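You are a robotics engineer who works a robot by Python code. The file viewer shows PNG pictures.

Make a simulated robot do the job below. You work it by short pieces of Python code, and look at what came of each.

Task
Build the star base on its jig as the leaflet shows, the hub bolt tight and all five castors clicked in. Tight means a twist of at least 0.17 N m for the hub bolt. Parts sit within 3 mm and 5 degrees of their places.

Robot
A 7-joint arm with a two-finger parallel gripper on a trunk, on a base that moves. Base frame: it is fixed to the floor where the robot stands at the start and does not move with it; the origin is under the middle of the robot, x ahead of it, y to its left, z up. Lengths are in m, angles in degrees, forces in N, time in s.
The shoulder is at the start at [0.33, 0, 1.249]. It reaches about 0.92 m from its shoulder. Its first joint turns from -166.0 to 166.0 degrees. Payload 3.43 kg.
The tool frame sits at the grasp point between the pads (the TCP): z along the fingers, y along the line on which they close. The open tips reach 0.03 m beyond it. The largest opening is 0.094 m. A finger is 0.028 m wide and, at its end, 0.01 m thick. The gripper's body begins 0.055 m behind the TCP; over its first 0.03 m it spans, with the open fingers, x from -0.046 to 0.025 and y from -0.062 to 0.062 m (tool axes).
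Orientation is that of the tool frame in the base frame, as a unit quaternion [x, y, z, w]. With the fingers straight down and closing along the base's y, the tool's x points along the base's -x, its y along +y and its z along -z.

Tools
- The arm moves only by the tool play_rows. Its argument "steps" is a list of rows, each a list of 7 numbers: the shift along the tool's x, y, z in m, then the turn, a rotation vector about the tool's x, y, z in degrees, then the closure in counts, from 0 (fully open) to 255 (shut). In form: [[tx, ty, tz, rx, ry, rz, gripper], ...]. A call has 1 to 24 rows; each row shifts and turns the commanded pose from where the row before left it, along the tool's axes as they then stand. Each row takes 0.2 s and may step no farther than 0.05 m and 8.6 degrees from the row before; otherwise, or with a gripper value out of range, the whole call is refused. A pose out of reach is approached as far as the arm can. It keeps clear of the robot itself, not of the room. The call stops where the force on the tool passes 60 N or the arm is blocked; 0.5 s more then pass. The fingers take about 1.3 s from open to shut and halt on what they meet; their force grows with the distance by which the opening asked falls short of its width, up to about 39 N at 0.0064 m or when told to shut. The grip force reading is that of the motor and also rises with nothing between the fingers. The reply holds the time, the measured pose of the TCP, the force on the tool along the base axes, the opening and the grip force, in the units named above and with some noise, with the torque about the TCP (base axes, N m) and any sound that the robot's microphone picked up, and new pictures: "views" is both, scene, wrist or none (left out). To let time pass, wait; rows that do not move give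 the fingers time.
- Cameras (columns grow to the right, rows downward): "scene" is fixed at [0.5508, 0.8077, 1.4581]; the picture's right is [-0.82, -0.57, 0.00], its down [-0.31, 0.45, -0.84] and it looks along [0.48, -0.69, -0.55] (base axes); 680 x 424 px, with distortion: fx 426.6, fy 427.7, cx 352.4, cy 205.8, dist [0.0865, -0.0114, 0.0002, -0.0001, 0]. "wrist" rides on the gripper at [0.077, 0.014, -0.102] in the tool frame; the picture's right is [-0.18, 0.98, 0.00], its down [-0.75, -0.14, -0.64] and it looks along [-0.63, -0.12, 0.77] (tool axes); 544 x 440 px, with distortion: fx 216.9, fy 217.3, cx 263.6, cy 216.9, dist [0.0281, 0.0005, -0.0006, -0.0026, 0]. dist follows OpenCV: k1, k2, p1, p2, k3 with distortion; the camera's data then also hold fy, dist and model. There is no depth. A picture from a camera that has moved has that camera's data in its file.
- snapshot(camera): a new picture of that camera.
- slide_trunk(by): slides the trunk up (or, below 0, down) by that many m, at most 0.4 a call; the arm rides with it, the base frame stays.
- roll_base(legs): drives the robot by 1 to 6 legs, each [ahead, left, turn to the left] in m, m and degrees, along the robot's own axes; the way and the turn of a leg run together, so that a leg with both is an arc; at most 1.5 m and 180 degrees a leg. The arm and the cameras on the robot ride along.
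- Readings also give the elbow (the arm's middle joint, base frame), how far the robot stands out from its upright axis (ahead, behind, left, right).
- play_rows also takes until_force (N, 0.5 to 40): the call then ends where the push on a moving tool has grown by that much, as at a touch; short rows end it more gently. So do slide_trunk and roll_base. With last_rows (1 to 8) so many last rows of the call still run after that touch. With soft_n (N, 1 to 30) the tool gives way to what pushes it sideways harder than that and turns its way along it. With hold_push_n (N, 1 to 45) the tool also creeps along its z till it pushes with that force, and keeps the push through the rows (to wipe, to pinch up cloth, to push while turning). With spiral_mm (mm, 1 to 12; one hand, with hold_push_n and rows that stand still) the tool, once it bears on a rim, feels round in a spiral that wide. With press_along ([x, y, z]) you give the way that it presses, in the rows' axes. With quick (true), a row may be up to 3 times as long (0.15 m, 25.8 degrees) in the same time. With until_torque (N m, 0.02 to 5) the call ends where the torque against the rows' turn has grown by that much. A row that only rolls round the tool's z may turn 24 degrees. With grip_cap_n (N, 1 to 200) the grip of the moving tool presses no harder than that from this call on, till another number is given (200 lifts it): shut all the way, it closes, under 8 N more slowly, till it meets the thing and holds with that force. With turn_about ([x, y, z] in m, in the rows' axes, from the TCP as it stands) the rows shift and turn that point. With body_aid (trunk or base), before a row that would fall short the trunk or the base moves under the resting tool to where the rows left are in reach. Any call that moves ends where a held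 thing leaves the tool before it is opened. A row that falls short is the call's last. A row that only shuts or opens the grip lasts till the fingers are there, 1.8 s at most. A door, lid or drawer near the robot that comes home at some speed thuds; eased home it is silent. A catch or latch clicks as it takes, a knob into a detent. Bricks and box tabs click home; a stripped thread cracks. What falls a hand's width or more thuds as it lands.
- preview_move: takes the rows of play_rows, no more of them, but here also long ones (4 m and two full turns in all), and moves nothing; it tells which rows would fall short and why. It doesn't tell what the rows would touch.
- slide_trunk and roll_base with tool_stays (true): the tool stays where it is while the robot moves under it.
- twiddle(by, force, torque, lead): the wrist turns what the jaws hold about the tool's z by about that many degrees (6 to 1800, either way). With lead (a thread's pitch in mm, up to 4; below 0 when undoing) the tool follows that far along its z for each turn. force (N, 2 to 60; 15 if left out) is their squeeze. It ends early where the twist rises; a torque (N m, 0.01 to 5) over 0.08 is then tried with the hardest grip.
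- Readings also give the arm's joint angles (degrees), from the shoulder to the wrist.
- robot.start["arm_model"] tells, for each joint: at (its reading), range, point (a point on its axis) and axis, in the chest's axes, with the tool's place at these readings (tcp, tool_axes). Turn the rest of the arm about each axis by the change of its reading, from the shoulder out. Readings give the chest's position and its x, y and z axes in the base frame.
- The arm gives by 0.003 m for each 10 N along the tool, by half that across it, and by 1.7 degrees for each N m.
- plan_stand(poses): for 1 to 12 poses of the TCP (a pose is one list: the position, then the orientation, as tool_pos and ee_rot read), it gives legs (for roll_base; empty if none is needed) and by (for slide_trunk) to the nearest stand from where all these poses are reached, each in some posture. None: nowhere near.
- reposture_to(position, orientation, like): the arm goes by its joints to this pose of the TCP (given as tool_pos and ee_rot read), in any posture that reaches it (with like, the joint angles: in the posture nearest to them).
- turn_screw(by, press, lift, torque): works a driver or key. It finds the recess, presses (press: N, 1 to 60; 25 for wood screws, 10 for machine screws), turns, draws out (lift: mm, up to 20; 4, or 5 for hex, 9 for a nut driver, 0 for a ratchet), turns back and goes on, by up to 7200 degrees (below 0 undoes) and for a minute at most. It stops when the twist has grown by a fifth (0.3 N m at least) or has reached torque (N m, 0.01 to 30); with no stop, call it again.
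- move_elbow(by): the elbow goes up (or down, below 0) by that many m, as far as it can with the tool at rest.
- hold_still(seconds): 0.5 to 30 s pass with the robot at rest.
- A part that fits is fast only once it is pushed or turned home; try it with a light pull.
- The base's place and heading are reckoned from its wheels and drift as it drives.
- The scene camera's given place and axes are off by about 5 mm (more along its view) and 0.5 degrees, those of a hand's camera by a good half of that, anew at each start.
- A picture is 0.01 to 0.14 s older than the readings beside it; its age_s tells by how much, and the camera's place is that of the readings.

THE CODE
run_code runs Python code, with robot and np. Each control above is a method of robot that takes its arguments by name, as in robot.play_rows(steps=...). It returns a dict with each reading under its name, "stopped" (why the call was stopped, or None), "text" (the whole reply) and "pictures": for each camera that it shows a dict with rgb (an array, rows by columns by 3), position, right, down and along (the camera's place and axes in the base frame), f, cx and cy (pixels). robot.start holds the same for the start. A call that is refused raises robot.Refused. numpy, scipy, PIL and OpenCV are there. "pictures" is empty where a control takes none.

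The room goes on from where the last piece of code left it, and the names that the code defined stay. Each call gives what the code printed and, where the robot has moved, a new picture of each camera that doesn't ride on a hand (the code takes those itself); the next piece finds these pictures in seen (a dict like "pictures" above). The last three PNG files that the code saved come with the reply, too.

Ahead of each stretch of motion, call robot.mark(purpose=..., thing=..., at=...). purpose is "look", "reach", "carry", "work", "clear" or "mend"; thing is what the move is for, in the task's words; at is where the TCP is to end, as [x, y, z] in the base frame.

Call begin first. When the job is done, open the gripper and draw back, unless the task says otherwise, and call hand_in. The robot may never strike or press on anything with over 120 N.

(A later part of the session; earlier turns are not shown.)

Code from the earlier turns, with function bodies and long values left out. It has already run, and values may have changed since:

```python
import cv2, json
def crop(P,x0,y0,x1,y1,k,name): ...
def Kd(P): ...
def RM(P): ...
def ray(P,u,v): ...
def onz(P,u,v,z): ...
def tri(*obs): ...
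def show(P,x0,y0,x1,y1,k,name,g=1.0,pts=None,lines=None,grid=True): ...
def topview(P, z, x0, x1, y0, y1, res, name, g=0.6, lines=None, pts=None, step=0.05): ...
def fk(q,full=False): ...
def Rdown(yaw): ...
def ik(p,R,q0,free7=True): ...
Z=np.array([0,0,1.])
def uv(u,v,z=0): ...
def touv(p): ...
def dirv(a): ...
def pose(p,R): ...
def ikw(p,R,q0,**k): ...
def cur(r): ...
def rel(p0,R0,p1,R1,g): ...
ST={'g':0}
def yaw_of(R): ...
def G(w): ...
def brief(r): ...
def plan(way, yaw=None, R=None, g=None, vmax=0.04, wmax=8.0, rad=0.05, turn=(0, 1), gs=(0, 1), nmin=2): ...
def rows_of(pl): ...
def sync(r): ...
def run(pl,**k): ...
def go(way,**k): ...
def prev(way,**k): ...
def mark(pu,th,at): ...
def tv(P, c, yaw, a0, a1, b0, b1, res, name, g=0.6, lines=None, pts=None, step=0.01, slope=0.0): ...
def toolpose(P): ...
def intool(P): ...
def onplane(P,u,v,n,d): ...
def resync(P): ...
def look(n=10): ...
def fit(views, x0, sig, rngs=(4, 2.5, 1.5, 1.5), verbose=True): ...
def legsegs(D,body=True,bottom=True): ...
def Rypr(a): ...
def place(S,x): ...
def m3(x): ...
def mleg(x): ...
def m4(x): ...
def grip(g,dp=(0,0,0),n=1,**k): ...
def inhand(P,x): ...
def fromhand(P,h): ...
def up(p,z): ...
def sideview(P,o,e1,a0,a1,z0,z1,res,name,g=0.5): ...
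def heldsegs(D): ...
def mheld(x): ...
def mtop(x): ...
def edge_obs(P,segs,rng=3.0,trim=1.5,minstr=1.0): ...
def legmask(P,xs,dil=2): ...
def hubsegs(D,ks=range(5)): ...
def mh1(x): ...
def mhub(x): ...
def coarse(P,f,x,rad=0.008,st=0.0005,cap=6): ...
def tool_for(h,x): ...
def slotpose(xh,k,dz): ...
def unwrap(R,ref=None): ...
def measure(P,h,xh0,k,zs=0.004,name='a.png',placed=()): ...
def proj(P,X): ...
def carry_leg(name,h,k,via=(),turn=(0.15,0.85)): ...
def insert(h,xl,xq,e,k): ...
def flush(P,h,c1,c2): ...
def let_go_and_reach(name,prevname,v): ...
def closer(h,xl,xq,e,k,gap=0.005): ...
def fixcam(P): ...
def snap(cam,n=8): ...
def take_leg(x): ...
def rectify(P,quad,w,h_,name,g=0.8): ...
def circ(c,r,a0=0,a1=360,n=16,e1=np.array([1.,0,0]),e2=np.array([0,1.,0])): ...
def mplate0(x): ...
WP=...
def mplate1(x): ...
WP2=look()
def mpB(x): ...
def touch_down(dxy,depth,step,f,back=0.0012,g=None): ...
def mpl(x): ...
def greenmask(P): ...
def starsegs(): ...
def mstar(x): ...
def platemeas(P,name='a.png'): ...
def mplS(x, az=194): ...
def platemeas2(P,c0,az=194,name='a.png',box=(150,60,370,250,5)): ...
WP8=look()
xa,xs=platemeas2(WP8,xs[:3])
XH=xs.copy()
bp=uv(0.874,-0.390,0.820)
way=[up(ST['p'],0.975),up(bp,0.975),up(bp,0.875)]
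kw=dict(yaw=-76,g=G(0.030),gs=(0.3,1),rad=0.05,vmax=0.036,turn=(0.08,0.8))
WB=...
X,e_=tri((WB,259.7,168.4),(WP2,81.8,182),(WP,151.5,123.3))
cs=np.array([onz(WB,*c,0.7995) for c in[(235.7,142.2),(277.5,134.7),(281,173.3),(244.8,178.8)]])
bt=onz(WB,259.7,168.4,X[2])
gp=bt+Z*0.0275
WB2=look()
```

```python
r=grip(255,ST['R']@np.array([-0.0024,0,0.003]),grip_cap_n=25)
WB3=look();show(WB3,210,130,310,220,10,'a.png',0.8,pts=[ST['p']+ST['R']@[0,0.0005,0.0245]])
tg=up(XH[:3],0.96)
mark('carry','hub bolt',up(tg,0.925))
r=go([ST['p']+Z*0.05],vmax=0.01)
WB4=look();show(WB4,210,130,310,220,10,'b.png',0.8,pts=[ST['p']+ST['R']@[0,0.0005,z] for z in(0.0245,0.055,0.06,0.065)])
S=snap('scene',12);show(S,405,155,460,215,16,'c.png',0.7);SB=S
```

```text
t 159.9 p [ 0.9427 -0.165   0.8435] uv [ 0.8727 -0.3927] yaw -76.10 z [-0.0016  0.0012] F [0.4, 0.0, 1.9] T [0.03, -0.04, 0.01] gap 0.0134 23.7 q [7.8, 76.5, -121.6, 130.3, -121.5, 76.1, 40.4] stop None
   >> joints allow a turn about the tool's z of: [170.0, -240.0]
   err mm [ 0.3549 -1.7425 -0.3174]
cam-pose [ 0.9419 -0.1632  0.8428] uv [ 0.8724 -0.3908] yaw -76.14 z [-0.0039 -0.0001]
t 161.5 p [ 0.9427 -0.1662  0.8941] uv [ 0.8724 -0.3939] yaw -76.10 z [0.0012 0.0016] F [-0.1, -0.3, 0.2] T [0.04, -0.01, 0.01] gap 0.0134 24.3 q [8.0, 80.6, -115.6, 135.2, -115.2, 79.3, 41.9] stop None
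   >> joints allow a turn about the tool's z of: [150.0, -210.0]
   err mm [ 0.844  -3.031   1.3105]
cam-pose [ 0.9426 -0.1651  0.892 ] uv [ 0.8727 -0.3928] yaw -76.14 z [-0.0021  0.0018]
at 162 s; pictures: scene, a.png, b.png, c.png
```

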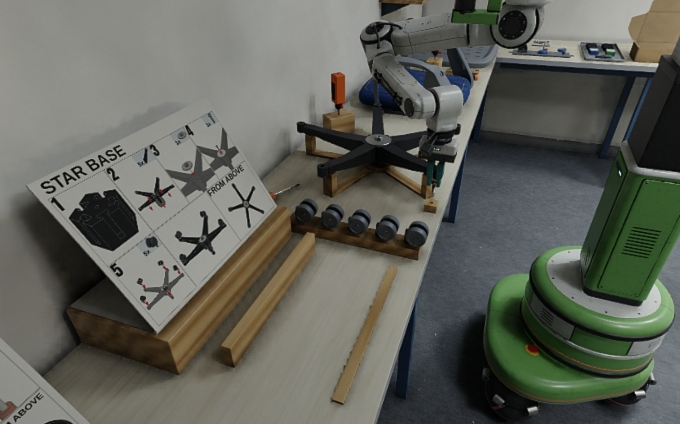

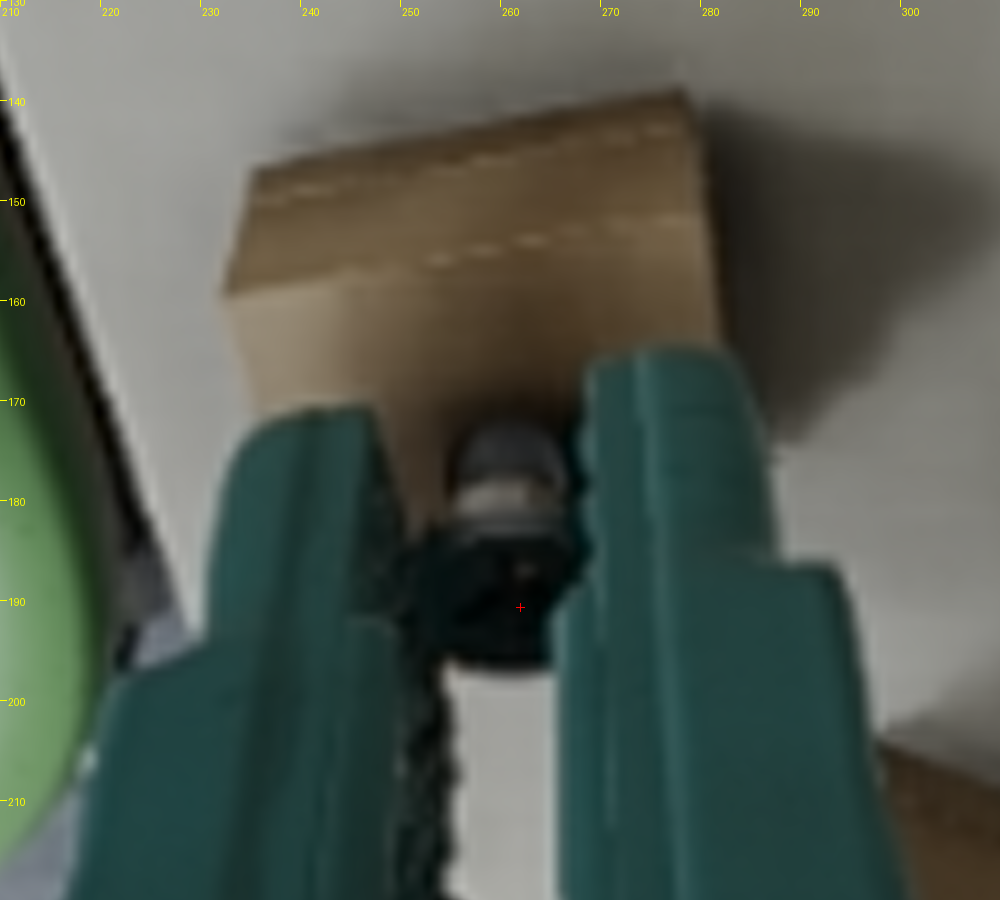

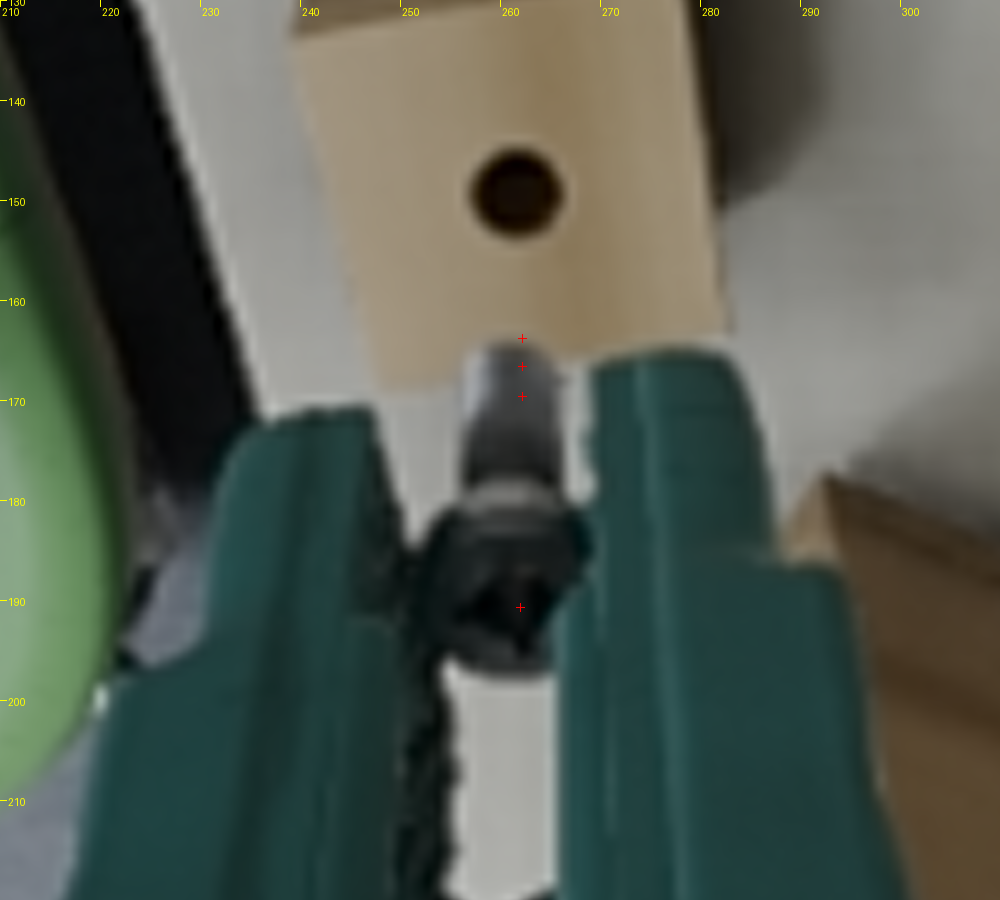

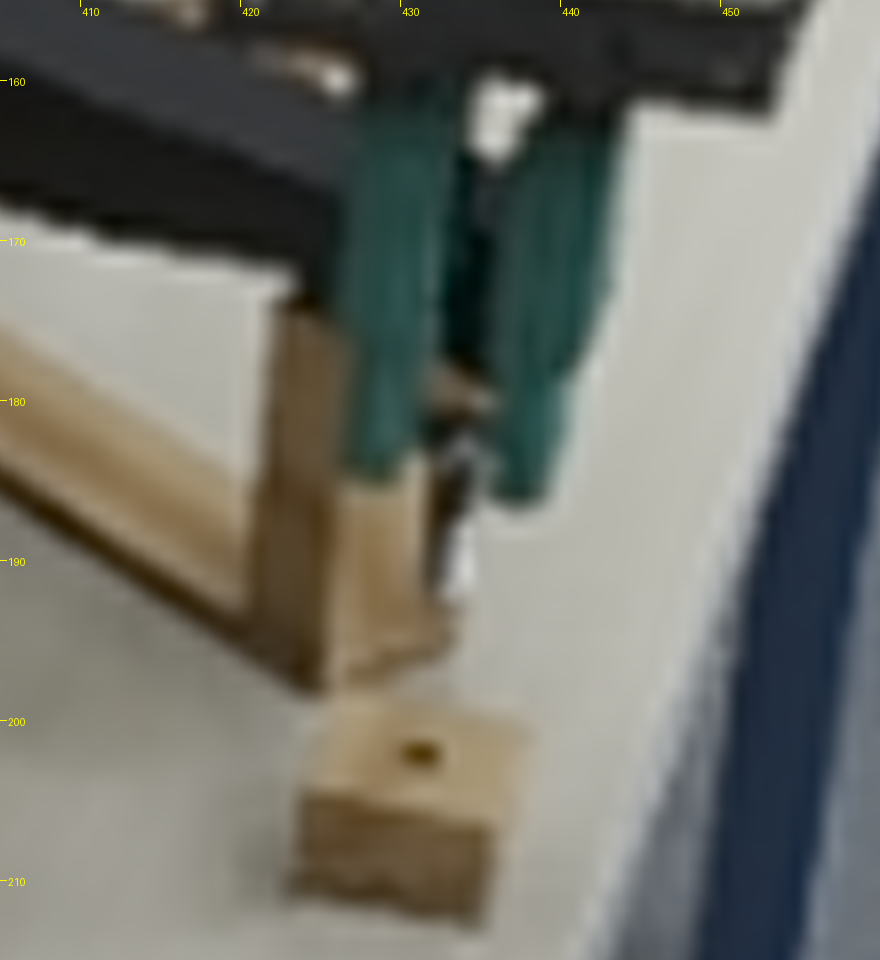

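```python
tipT=np.array([-0.0003,-0.0004,0.0585])
hole=np.r_[xa[:2],XH[2]+0.013]
tg=hole+Z*0.014-Rdown(-76)@tipT
r=go([up(ST['p'],0.98),up(tg,0.98),tg],yaw=-76,vmax=0.03,rad=0.035)
WB5=look()
def plate_only(P,c0,az,extra=None):
    Q=greenmask(P)
    if extra is not None:
        m=Q['mask'].astype(np.uint8);cv2.fillConvexPoly(m,cv2.convexHull(np.round(proj(P,extra)).astype(np.int32)),1);Q['mask']=cv2.dilate(m,np.ones((3,3),np.uint8))>0
    f=lambda x:mplS(np.r_[x[:3],0.0429,0.0028],az)
    x=fit([(Q,f)],coarse(Q,f,c0,rad=0.007),[.003,.003,.003],rngs=(3,2,1.5));return x,f(x)
xa5,xs5=platemeas2(WB5,XH[:3],az=104)
c5,L5=plate_only(WB5,XH[:3],104);tip=ST['p']+ST['R']@tipT
print(c5,'tip off mm',(tip-c5-Z*0.013)*1000,(tip-xa5[:3]-Z*0.013)*1000)
show(WB5,210,110,310,200,10,'b.png',0.8,lines=np.r_[L5,circ(xa5[:3]+Z*0.013,0.0045),circ(xa5[:3]+Z*0.013,0.014)],pts=[tip,up(tip,xa5[2]+0.013)])
```

```text
t 165.1 p [ 1.2136 -0.3196  0.9537] uv [ 1.0971 -0.6095] yaw -76.10 z [-0.0016  0.0012] F [1.0, 0.3, 0.0] T [-0.01, 0.0, 0.0] gap 0.0134 24.5 q [57.6, 96.3, -110.3, 118.8, -94.2, 69.1, -29.0] stop None
   >> joints allow a turn about the tool's z of: [200.0, -140.0]
   err mm [-0.7461 -1.8502  1.6128]
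cam-pose [ 1.2127 -0.3186  0.9546] uv [ 1.0965 -0.6082] yaw -76.15 z [-0.0041  0.    ]
fit n [74] med px 0.09
fit n [25] med px 0.12
plate [ 1.2139 -0.319   0.8666  0.043   0.0029] star [ 1.2139 -0.3183  0.8666 13.8882] off mm [ 0.0738 -0.6921  0.    ]
fit n [25] med px 0.13
[ 1.2139 -0.3189  0.8671] tip off mm [-1.7573 -0.0861 15.9801] [-1.7648  0.0921 16.4471]
at 165 s; pictures: scene, a.png, b.png
```

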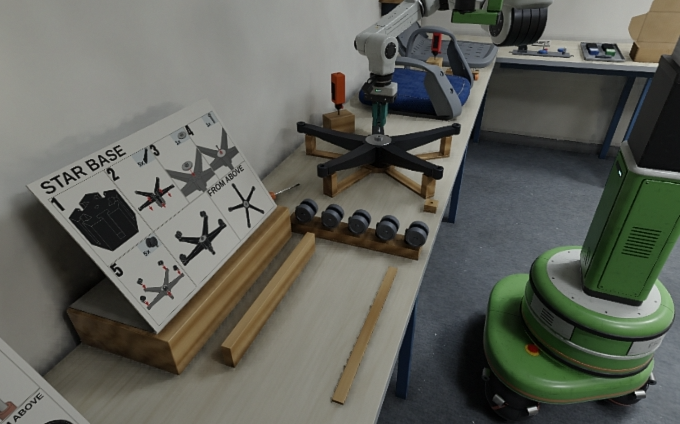

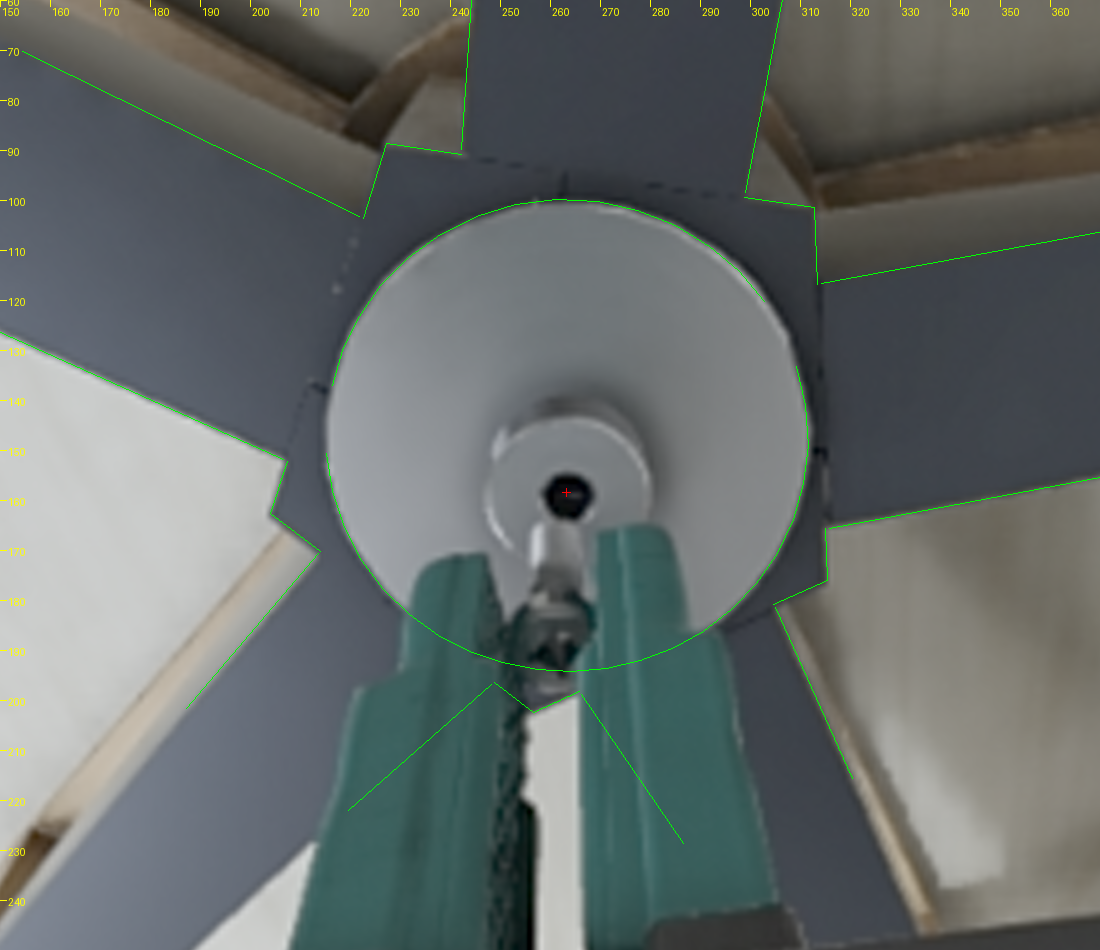

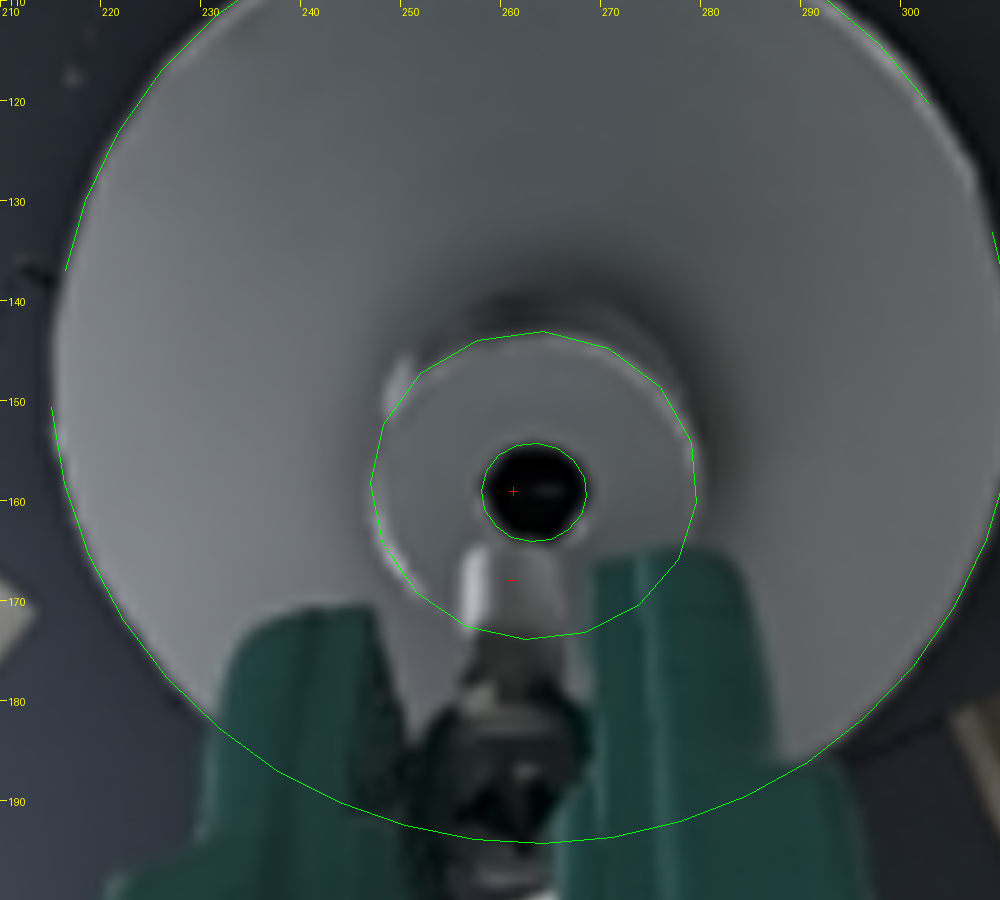

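```python
e=tip-xa5[:3]-Z*0.013
r=go([ST['p']-e+Z*0.004],vmax=0.005)
WB6=look();xa6,xs6=platemeas2(WB6,XH[:3],az=104);tip=ST['p']+ST['R']@tipT;e=tip-xa6[:3]-Z*0.013;print(e*1000)
show(WB6,230,135,295,200,15,'b.png',0.8,lines=np.r_[circ(xa6[:3]+Z*0.013,0.0045),circ(xa6[:3]+Z*0.013,0.014)],pts=[tip,up(tip,xa6[2]+0.013)])
```

```text
t 166.2 p [ 1.2166 -0.319   0.9398] uv [ 1.1001 -0.6096] yaw -76.10 z [-0.0016  0.0012] F [0.4, 0.2, -0.3] T [0.0, -0.02, 0.0] gap 0.0134 23.8 q [57.3, 94.6, -111.2, 117.7, -95.8, 69.1, -29.2] stop None
   >> joints allow a turn about the tool's z of: [210.0, -140.0]
   err mm [ 2.0999 -0.349  -2.3337]
cam-pose [ 1.2147 -0.3179  0.9389] uv [ 1.0985 -0.6081] yaw -76.05 z [-0.0038 -0.0002]
fit n [81] med px 0.08
fit n [25] med px 0.13
plate [ 1.2133 -0.3192  0.8648  0.043   0.0027] star [ 1.2132 -0.3185  0.8648 13.9837] off mm [ 0.1492 -0.699   0.    ]
[0.8445 0.886  2.6324]
at 166 s; pictures: scene, a.png, b.png
```

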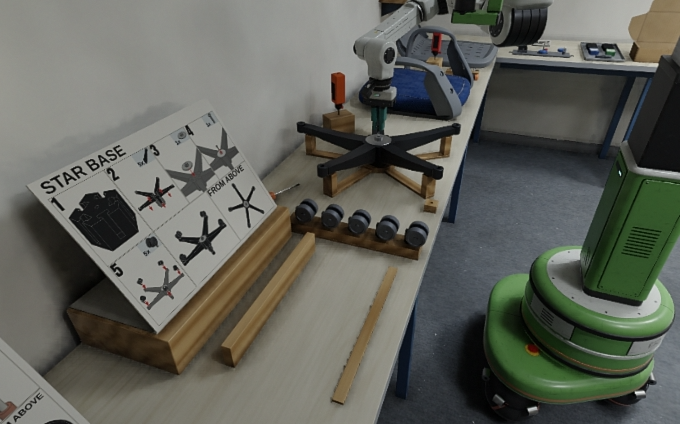

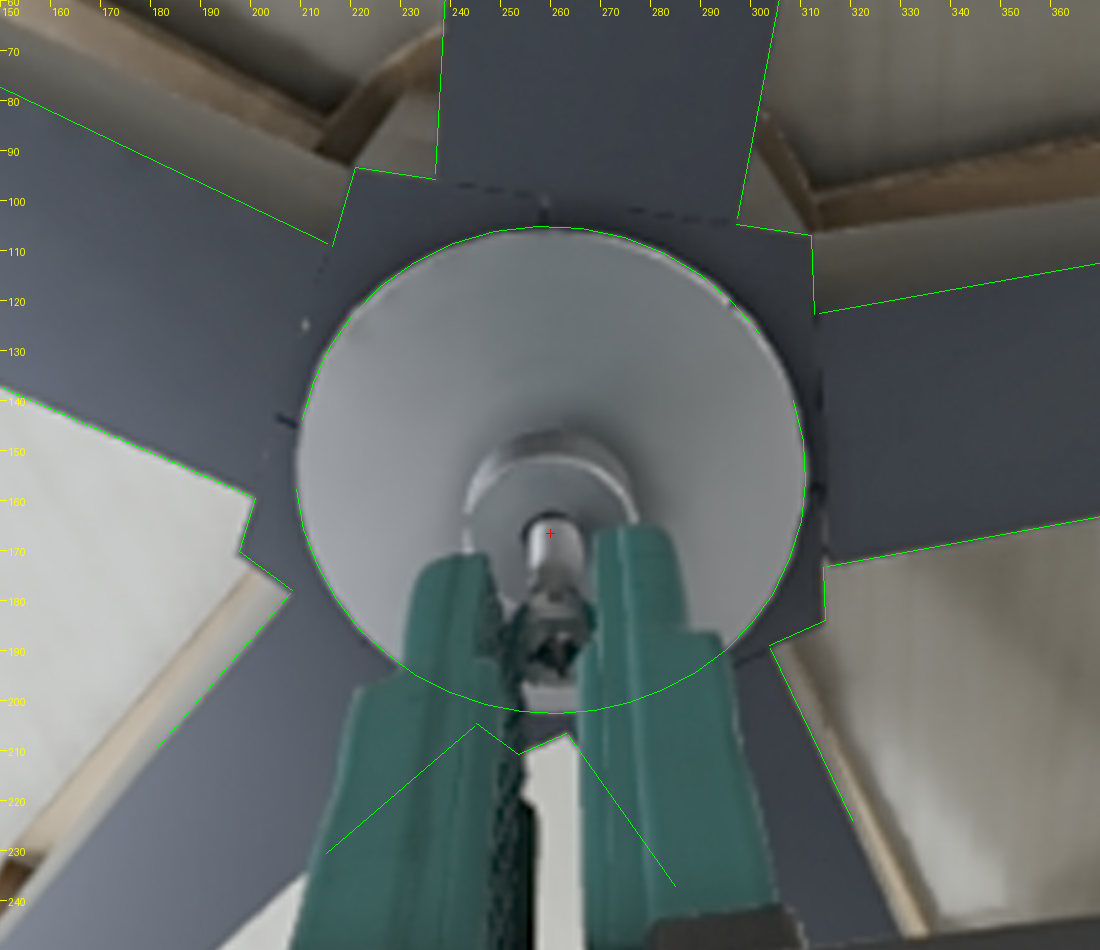

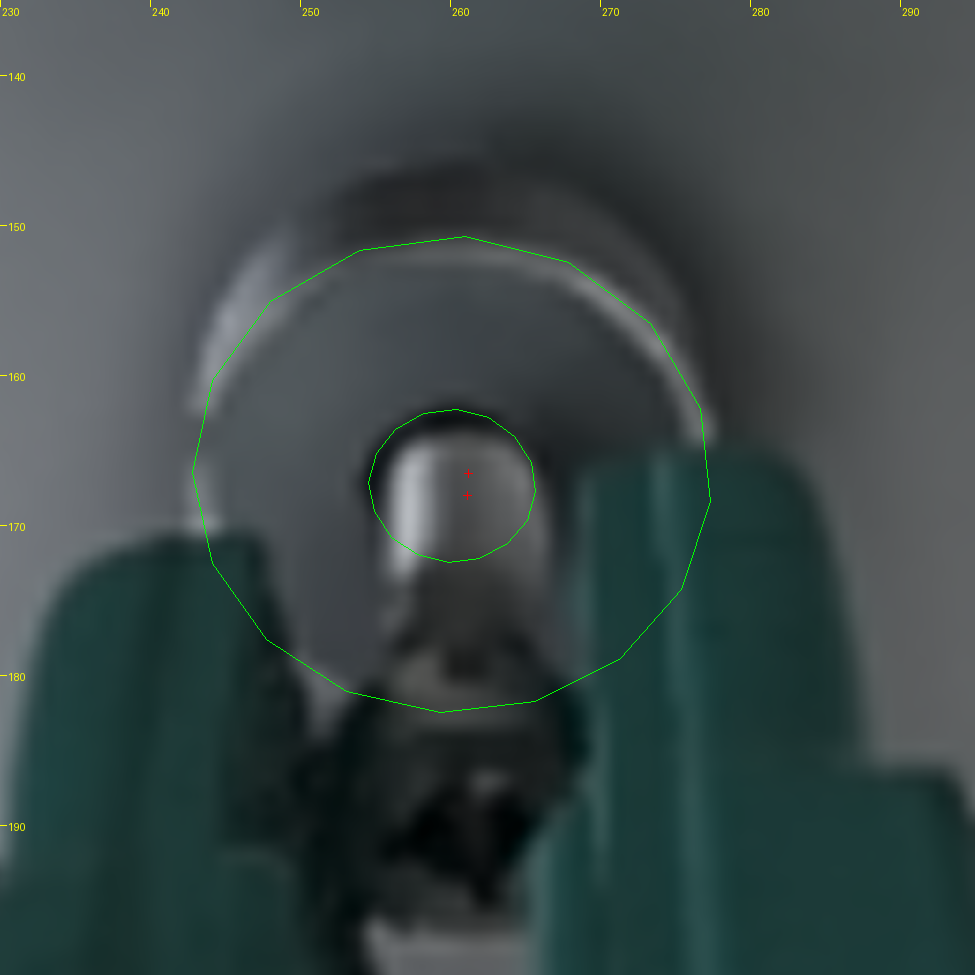

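```python
r=touch_down(np.array([-0.0009,-0.0005]),0.025,0.00125,2.5,back=0)
WB7=look();xa7,xs7=platemeas2(WB7,XH[:3],az=104);tip=ST['p']+ST['R']@tipT;print('tip from hub hole mm',(tip-xs7[:3])*1000)
show(WB7,230,140,295,205,15,'b.png',0.7,lines=np.r_[circ(xa7[:3]+Z*0.013,0.0045),circ(xa7[:3]+Z*0.013,0.014)])
```

```text
t 170.6 p [ 1.2152 -0.3197  0.916 ] uv [ 1.0986 -0.6099] yaw -76.10 z [-0.0016  0.0012] F [0.2, -0.4, 0.7] T [-0.02, 0.0, 0.0] gap 0.0134 24.1 q [56.6, 92.4, -113.6, 116.4, -98.5, 67.9, -28.9] stop None
   >> joints allow a turn about the tool's z of: [220.0, -140.0]
cam-pose [ 1.2151 -0.3191  0.917 ] uv [ 1.0986 -0.6093] yaw -76.12 z [-0.0028 -0.0013]
fit n [91] med px 0.08
fit n [23] med px 0.17
plate [ 1.2142 -0.3201  0.8664  0.0431  0.0026] star [ 1.214  -0.3194  0.8664 13.9041] off mm [ 0.1263 -0.768   0.    ]
tip from hub hole mm [ 0.5974 -0.1933 -7.9516]
at 171 s; pictures: scene, a.png, b.png
```

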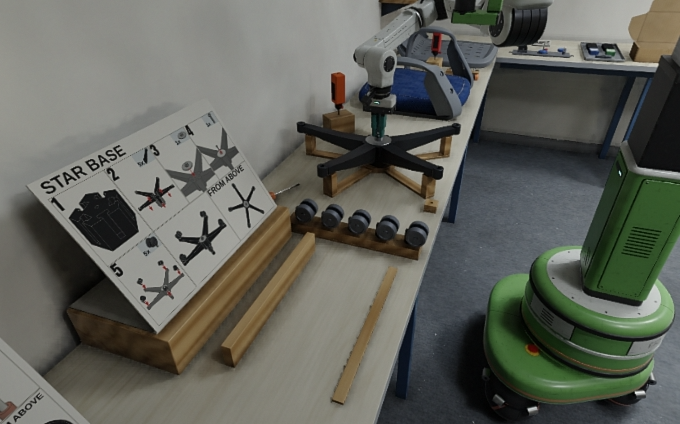

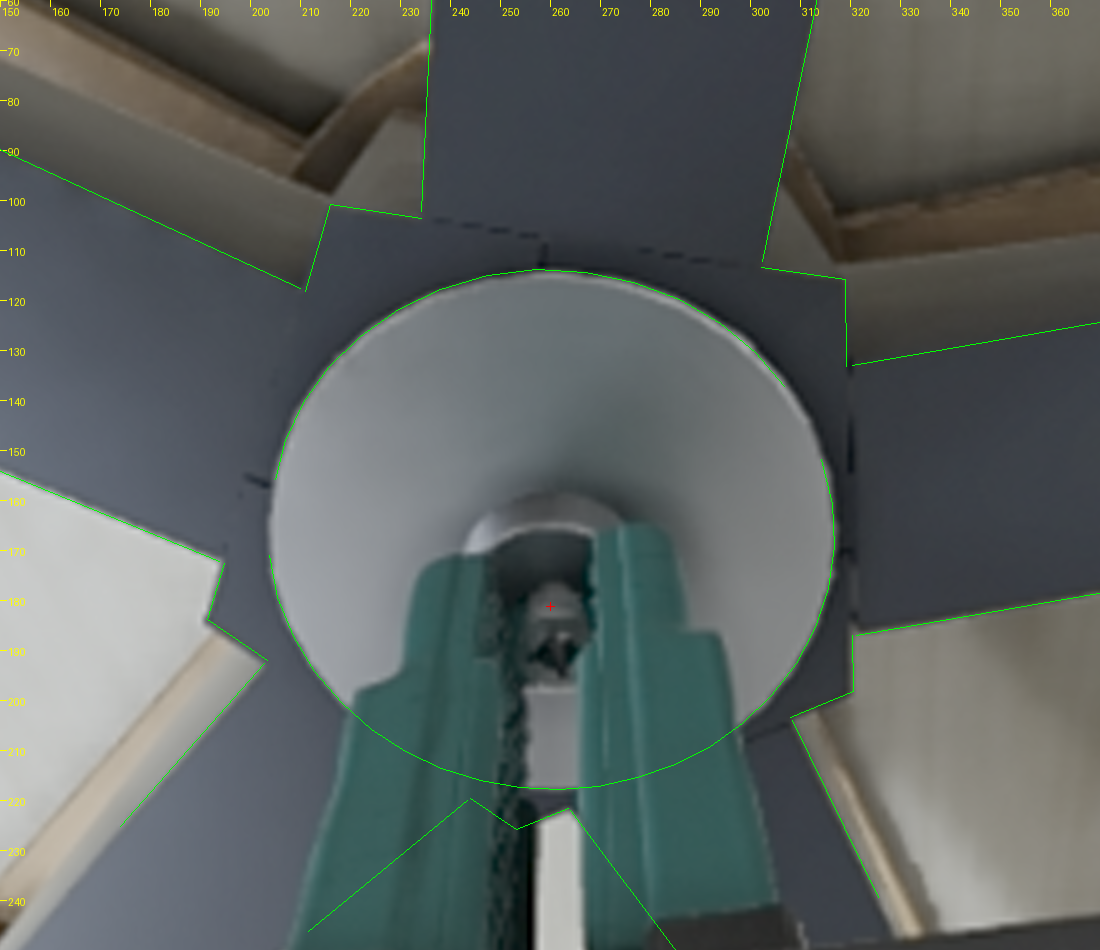

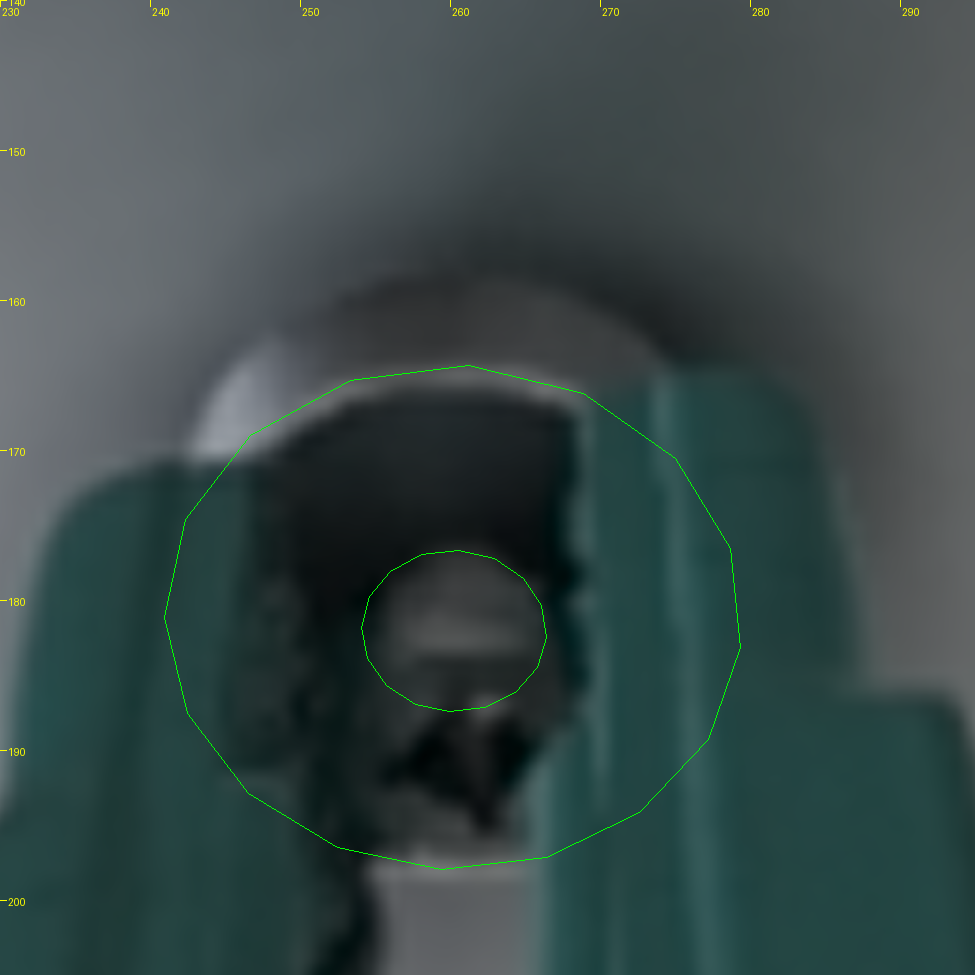

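```python
mark('work','hub bolt',ST['p'])
r=grip(G(0.022))
WB8=look(16);xa8,xs8=platemeas2(WB8,XH[:3],az=104)
show(WB8,235,155,290,205,18,'b.png',0.6,lines=np.r_[circ(xa8[:3]+Z*0.013,0.014)],pts=[xs8[:3]+Z*z for z in(0.018,0.022,0.026)])
print(ST['R'].T@(xs8[:3]-ST['p']))
```

```text
t 171.6 p [ 1.2154 -0.3196  0.9155] uv [ 1.0988 -0.6099] yaw -76.10 z [-0.0016  0.0012] F [0.7, 0.1, -0.1] T [0.0, 0.0, -0.03] gap 0.0222 0.0 q [56.6, 92.4, -113.6, 116.3, -98.5, 67.8, -29.0] stop None
   >> mean force: [-0.5, -0.23, 0.08]
   >> joints allow a turn about the tool's z of: [220.0, -140.0]
   err mm [ 0.2963 -0.5138 -1.486 ]
cam-pose [ 1.2153 -0.3193  0.9164] uv [ 1.0988 -0.6096] yaw -76.19 z [-0.0038 -0.0004]
fit n [92] med px 0.07
fit n [24] med px 0.21
plate [ 1.2141 -0.3205  0.8666  0.0431  0.0025] star [ 1.2139 -0.3196  0.8666 13.8194] off mm [ 0.1413 -0.9181  0.    ]
[ 0.     -0.0012  0.0499]
at 172 s; pictures: scene, a.png, b.png
```

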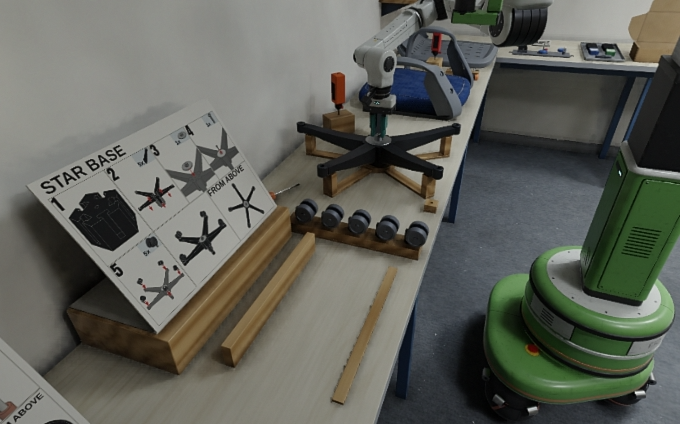

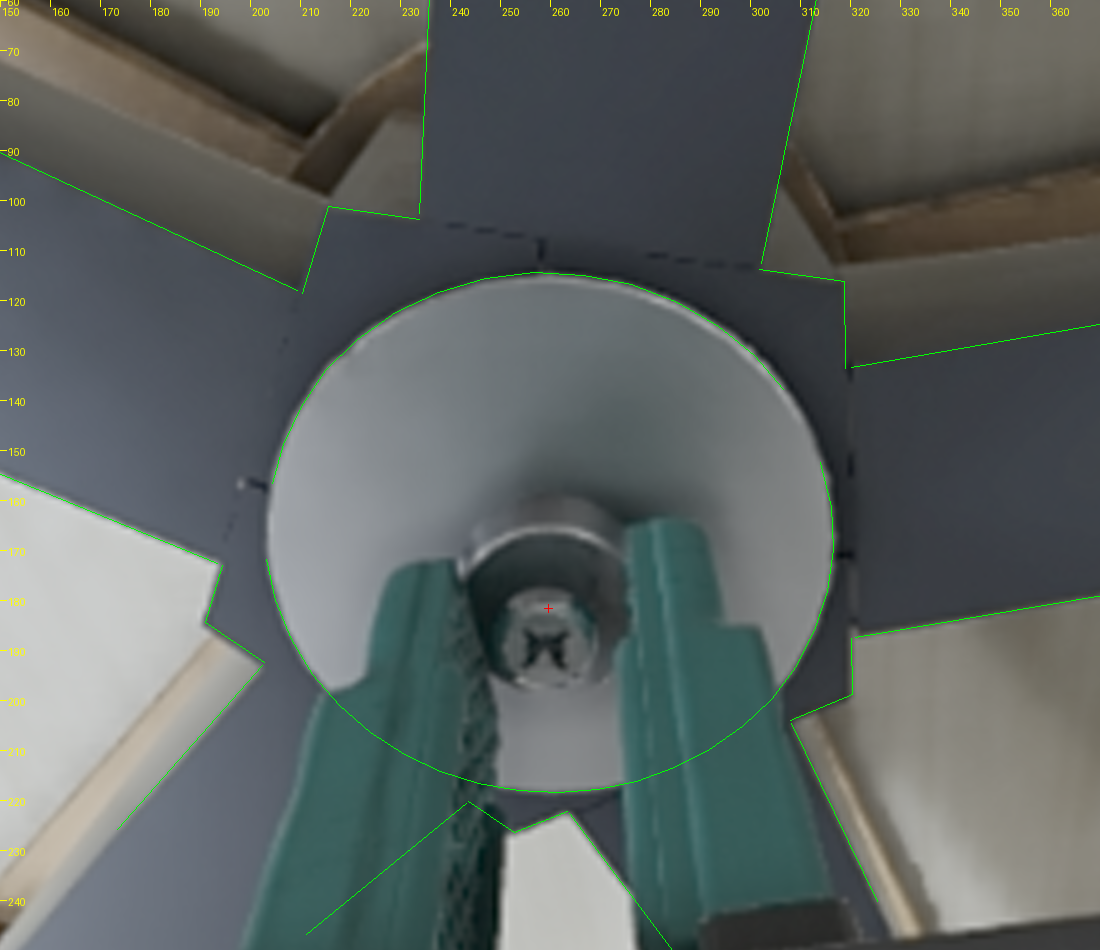

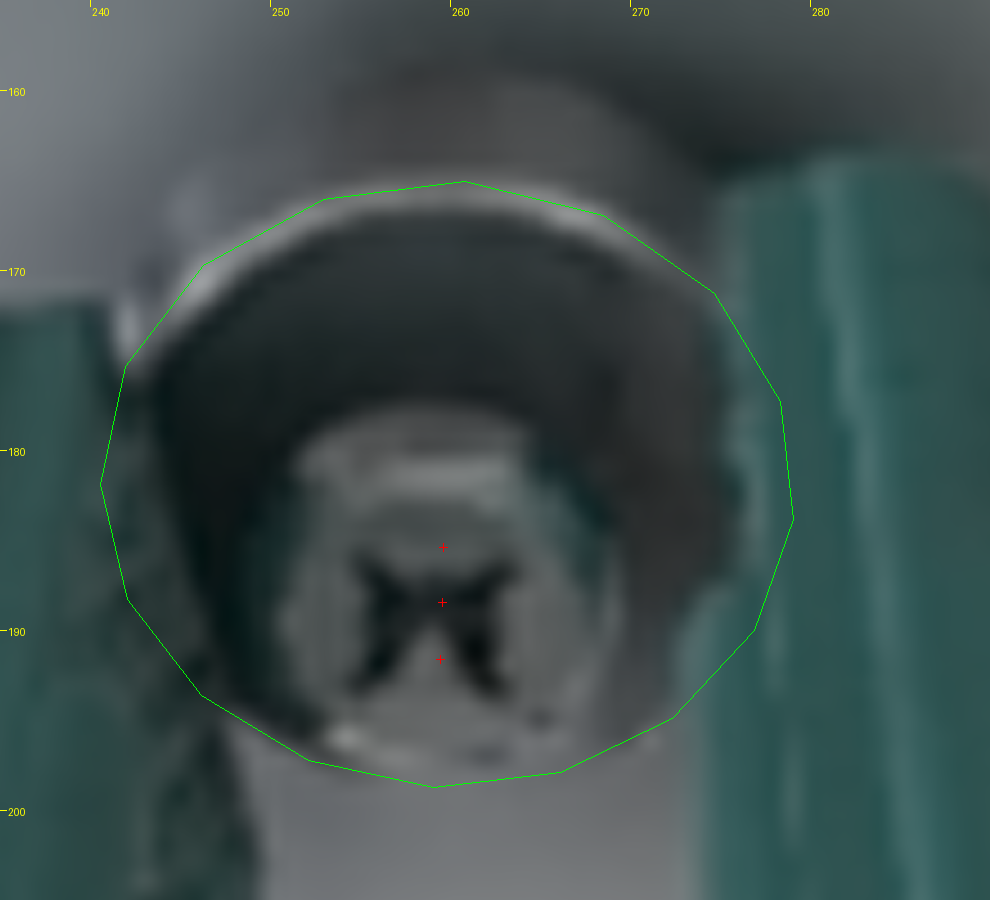

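```python
r=go([ST['p']+ST['R']@np.array([0,-0.0011,-0.003])],grip_cap_n=200)
def boltlook(name='b.png'):
    P=look(16);az=ST['yaw']+180;xa,xs=platemeas2(P,XH[:3],az=az);c=ST['R'].T@(xs[:3]-ST['p']);print('hub in tool',c,'tips above boss mm %.1f'%((c[2]-0.013-0.0345)*1000))
    show(P,235,155,290,205,18,name,0.6,lines=np.r_[circ(xa[:3]+Z*0.013,0.014)],pts=[xs[:3]+Z*z for z in(0.018,0.022,0.026)]);return P,xa,xs,c
P,xa,xs,c=boltlook('c.png')
if 0.0515<c[2]<0.0542:
    r=robot.twiddle(by=1000,force=15,lead=1.25);brief(r);sync(r);ST['g']=G(r['finger_gap'])
    P,xa,xs,c=boltlook()
```

```text
t 172.5 p [ 1.2138 -0.3189  0.9192] uv [ 1.0974 -0.6088] yaw -76.10 z [-0.0016  0.0012] F [0.4, -0.2, -0.1] T [-0.01, 0.0, -0.01] gap 0.0222 0.1 q [56.7, 92.7, -113.3, 116.8, -98.2, 68.0, -28.7] stop None
   >> joints allow a turn about the tool's z of: [220.0, -140.0]
   err mm [-0.4451  0.6701 -0.2221]
cam-pose [ 1.2138 -0.3181  0.9197] uv [ 1.0976 -0.6081] yaw -76.10 z [-0.0031 -0.0009]
fit n [91] med px 0.08
fit n [24] med px 0.14
plate [ 1.2141 -0.3194  0.8661  0.0431  0.0025] star [ 1.214  -0.3186  0.8661 13.9318] off mm [ 0.129  -0.8561  0.    ]
hub in tool [-0.0004  0.0003  0.0536] tips above boss mm 6.1
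t 214.8 p [ 1.2139 -0.3197  0.9177] uv [ 1.0973 -0.6096] yaw -176.91 z [0.002  0.0001] F [-0.5, -0.1, -0.2] T [0.0, 0.01, 0.02] gap 0.0229 0.0 q [56.1, 93.5, -114.3, 116.9, -98.4, 66.8, 72.8] stop None
   >> mean force: [-0.13, 0.17, -0.99]
   >> fingers rolled: 1000.0
   >> strokes: 7
cam-pose [ 1.2134 -0.3182  0.9171] uv [ 1.0972 -0.6081] yaw -176.95 z [0.0024 0.0008]
fit n [87] med px 0.10
fit n [24] med px 0.16
plate [ 1.2123 -0.3183  0.8661  0.0428  0.0028] star [ 1.2123 -0.3181  0.8661 13.994 ] off mm [-0.0092 -0.1645  0.    ]
hub in tool [-0.0012 -0.0002  0.051 ] tips above boss mm 3.5
at 215 s; pictures: scene, c.png, a.png, b.png
```

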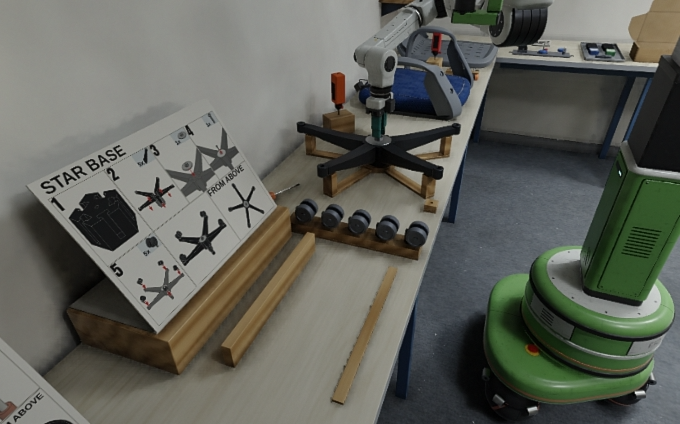

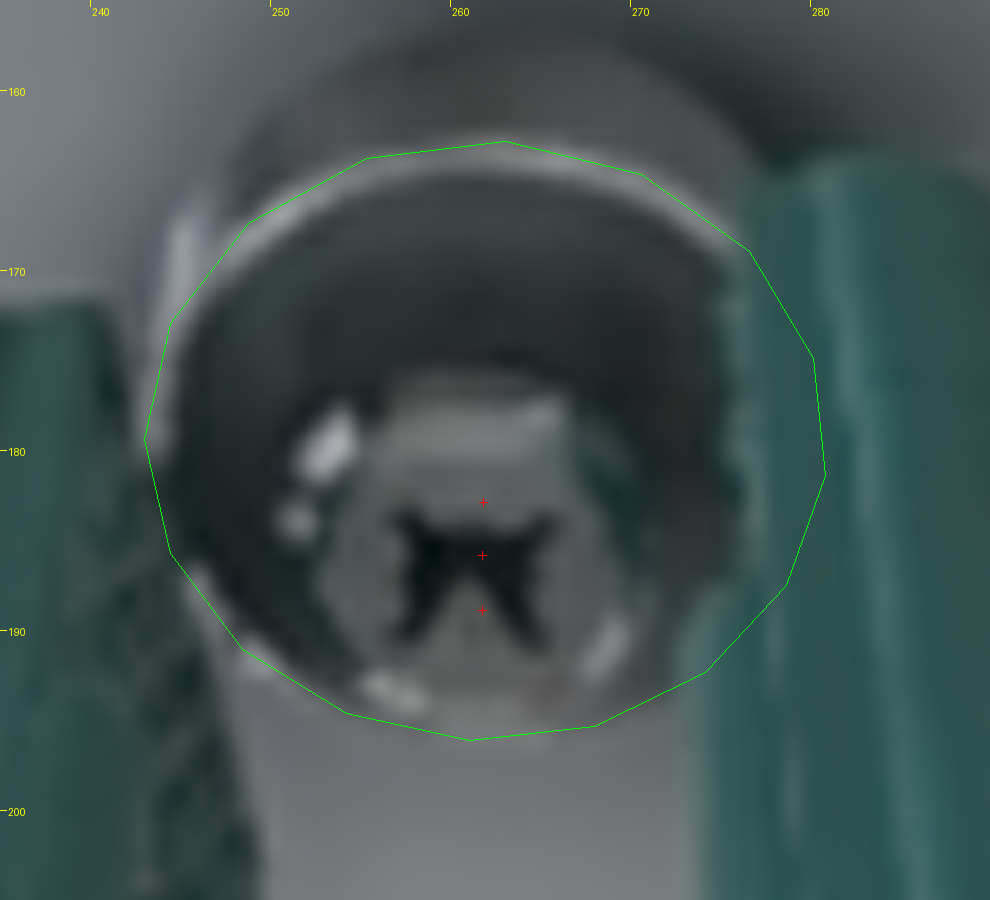

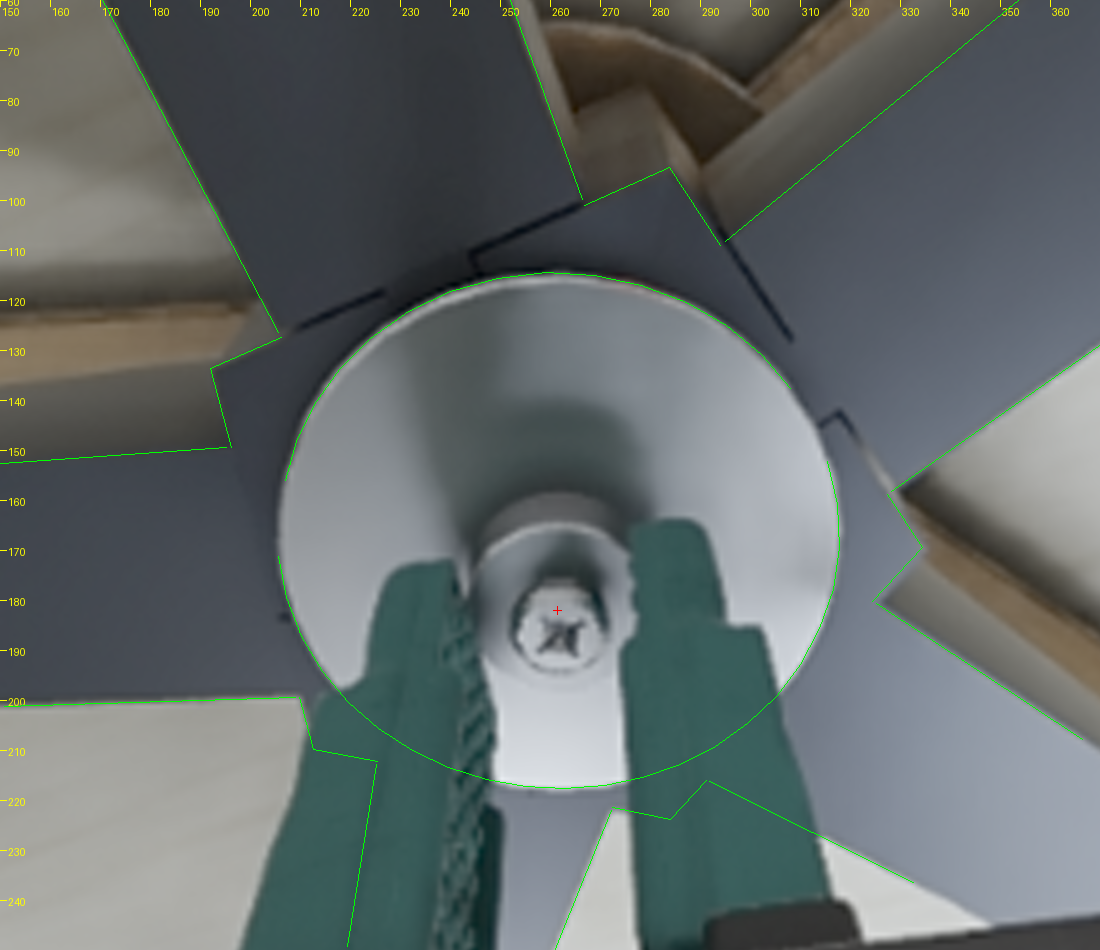

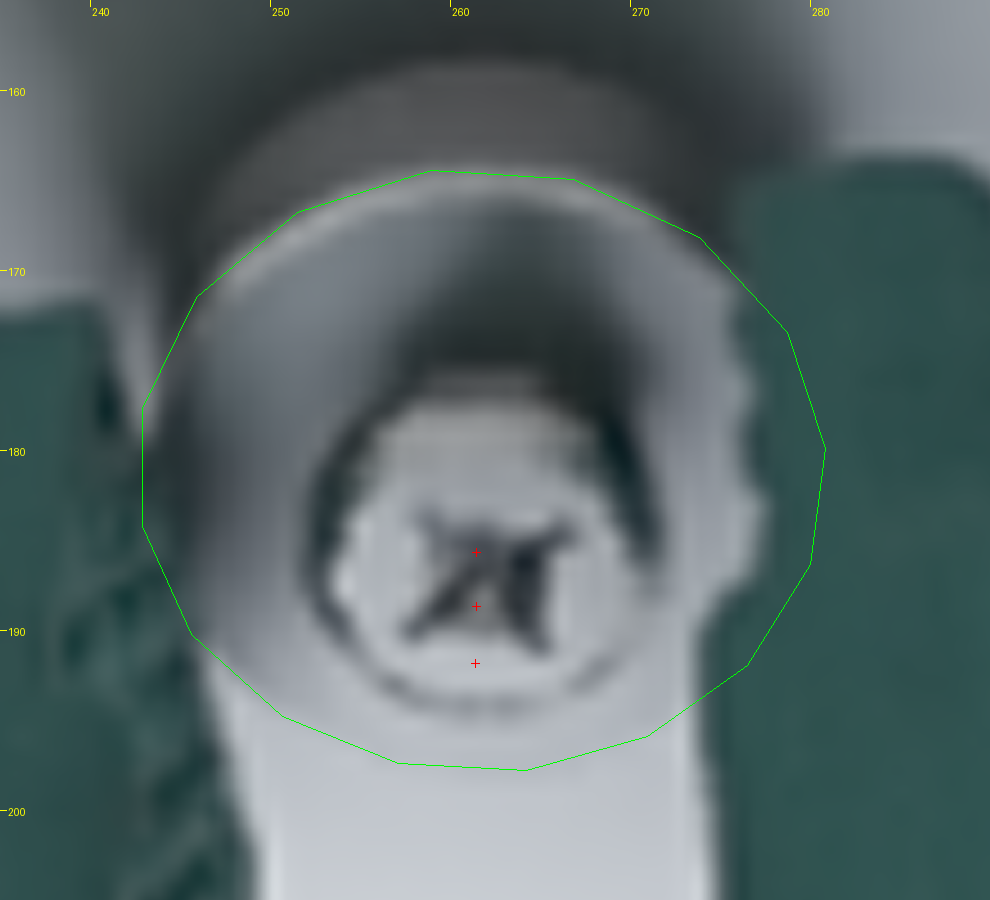

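```python
r=robot.twiddle(by=1100,force=15,torque=0.25,lead=1.25);brief(r);print({k:v for k,v in r.items() if k not in('pictures','text')});sync(r);ST['g']=G(r['finger_gap'])
P,xa,xs,c=boltlook()
```

```text
t 250.5 p [ 1.2145 -0.319   0.915 ] uv [ 1.0981 -0.6091] yaw -97.13 z [0. 0.] F [0.8, -1.1, 0.6] T [-0.01, 0.01, -0.01] gap 0.0216 0.0 q [53.1, 98.8, -119.4, 116.5, -95.3, 59.8, -6.3] stop the twist at the wrist rose to the torque asked for
   >> mean force: [-1.17, -0.08, 0.67]
   >> fingers rolled: 453.0
   >> strokes: 6
   >> stopped: the twist at the wrist rose to the torque asked for
{'stopped': 'the twist at the wrist rose to the torque asked for', 'clock': 250.5, 'tool_pos': [1.2145, -0.319, 0.915], 'ee_rot': [0.75, 0.662, 0.0, 0.0], 'force': [0.8, -1.1, 0.6], 'mean force': [-1.17, -0.08, 0.67], 'torque': [-0.01, 0.01, -0.01], 'finger_gap': 0.0216, 'finger_force': 0.0, 'joint angles': [53.1, 98.8, -119.4, 116.5, -95.3, 59.8, -6.3], 'elbow': [1.1771, -0.602, 1.2875], 'trunk travel left (down, up)': [-0.445, 0.165], 'robot x, y, heading': [0.55, -0.473, 14.0], 'stands out': [0.795, 0.45, 0.317, 0.358], 'chest position': [0.8684, -0.3927, 1.2492], 'chest axes': [[0.9699, 0.2434, -0.0002], [-0.2434, 0.9699, 0.0], [0.0002, 0.0, 1.0]], 'fingers rolled': 453.0, 'strokes': 6}
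cam-pose [ 1.2137 -0.3182  0.9154] uv [ 1.0975 -0.6081] yaw -97.14 z [-0.003  -0.0003]
fit n [89] med px 0.10
fit n [25] med px 0.22
plate [ 1.2138 -0.3195  0.8668  0.0431  0.0023] star [ 1.2138 -0.3185  0.8668 13.9167] off mm [ 0.0436 -1.0494  0.    ]
hub in tool [-0.0003  0.0002  0.0486] tips above boss mm 1.1
at 251 s; pictures: scene, a.png, b.png
```

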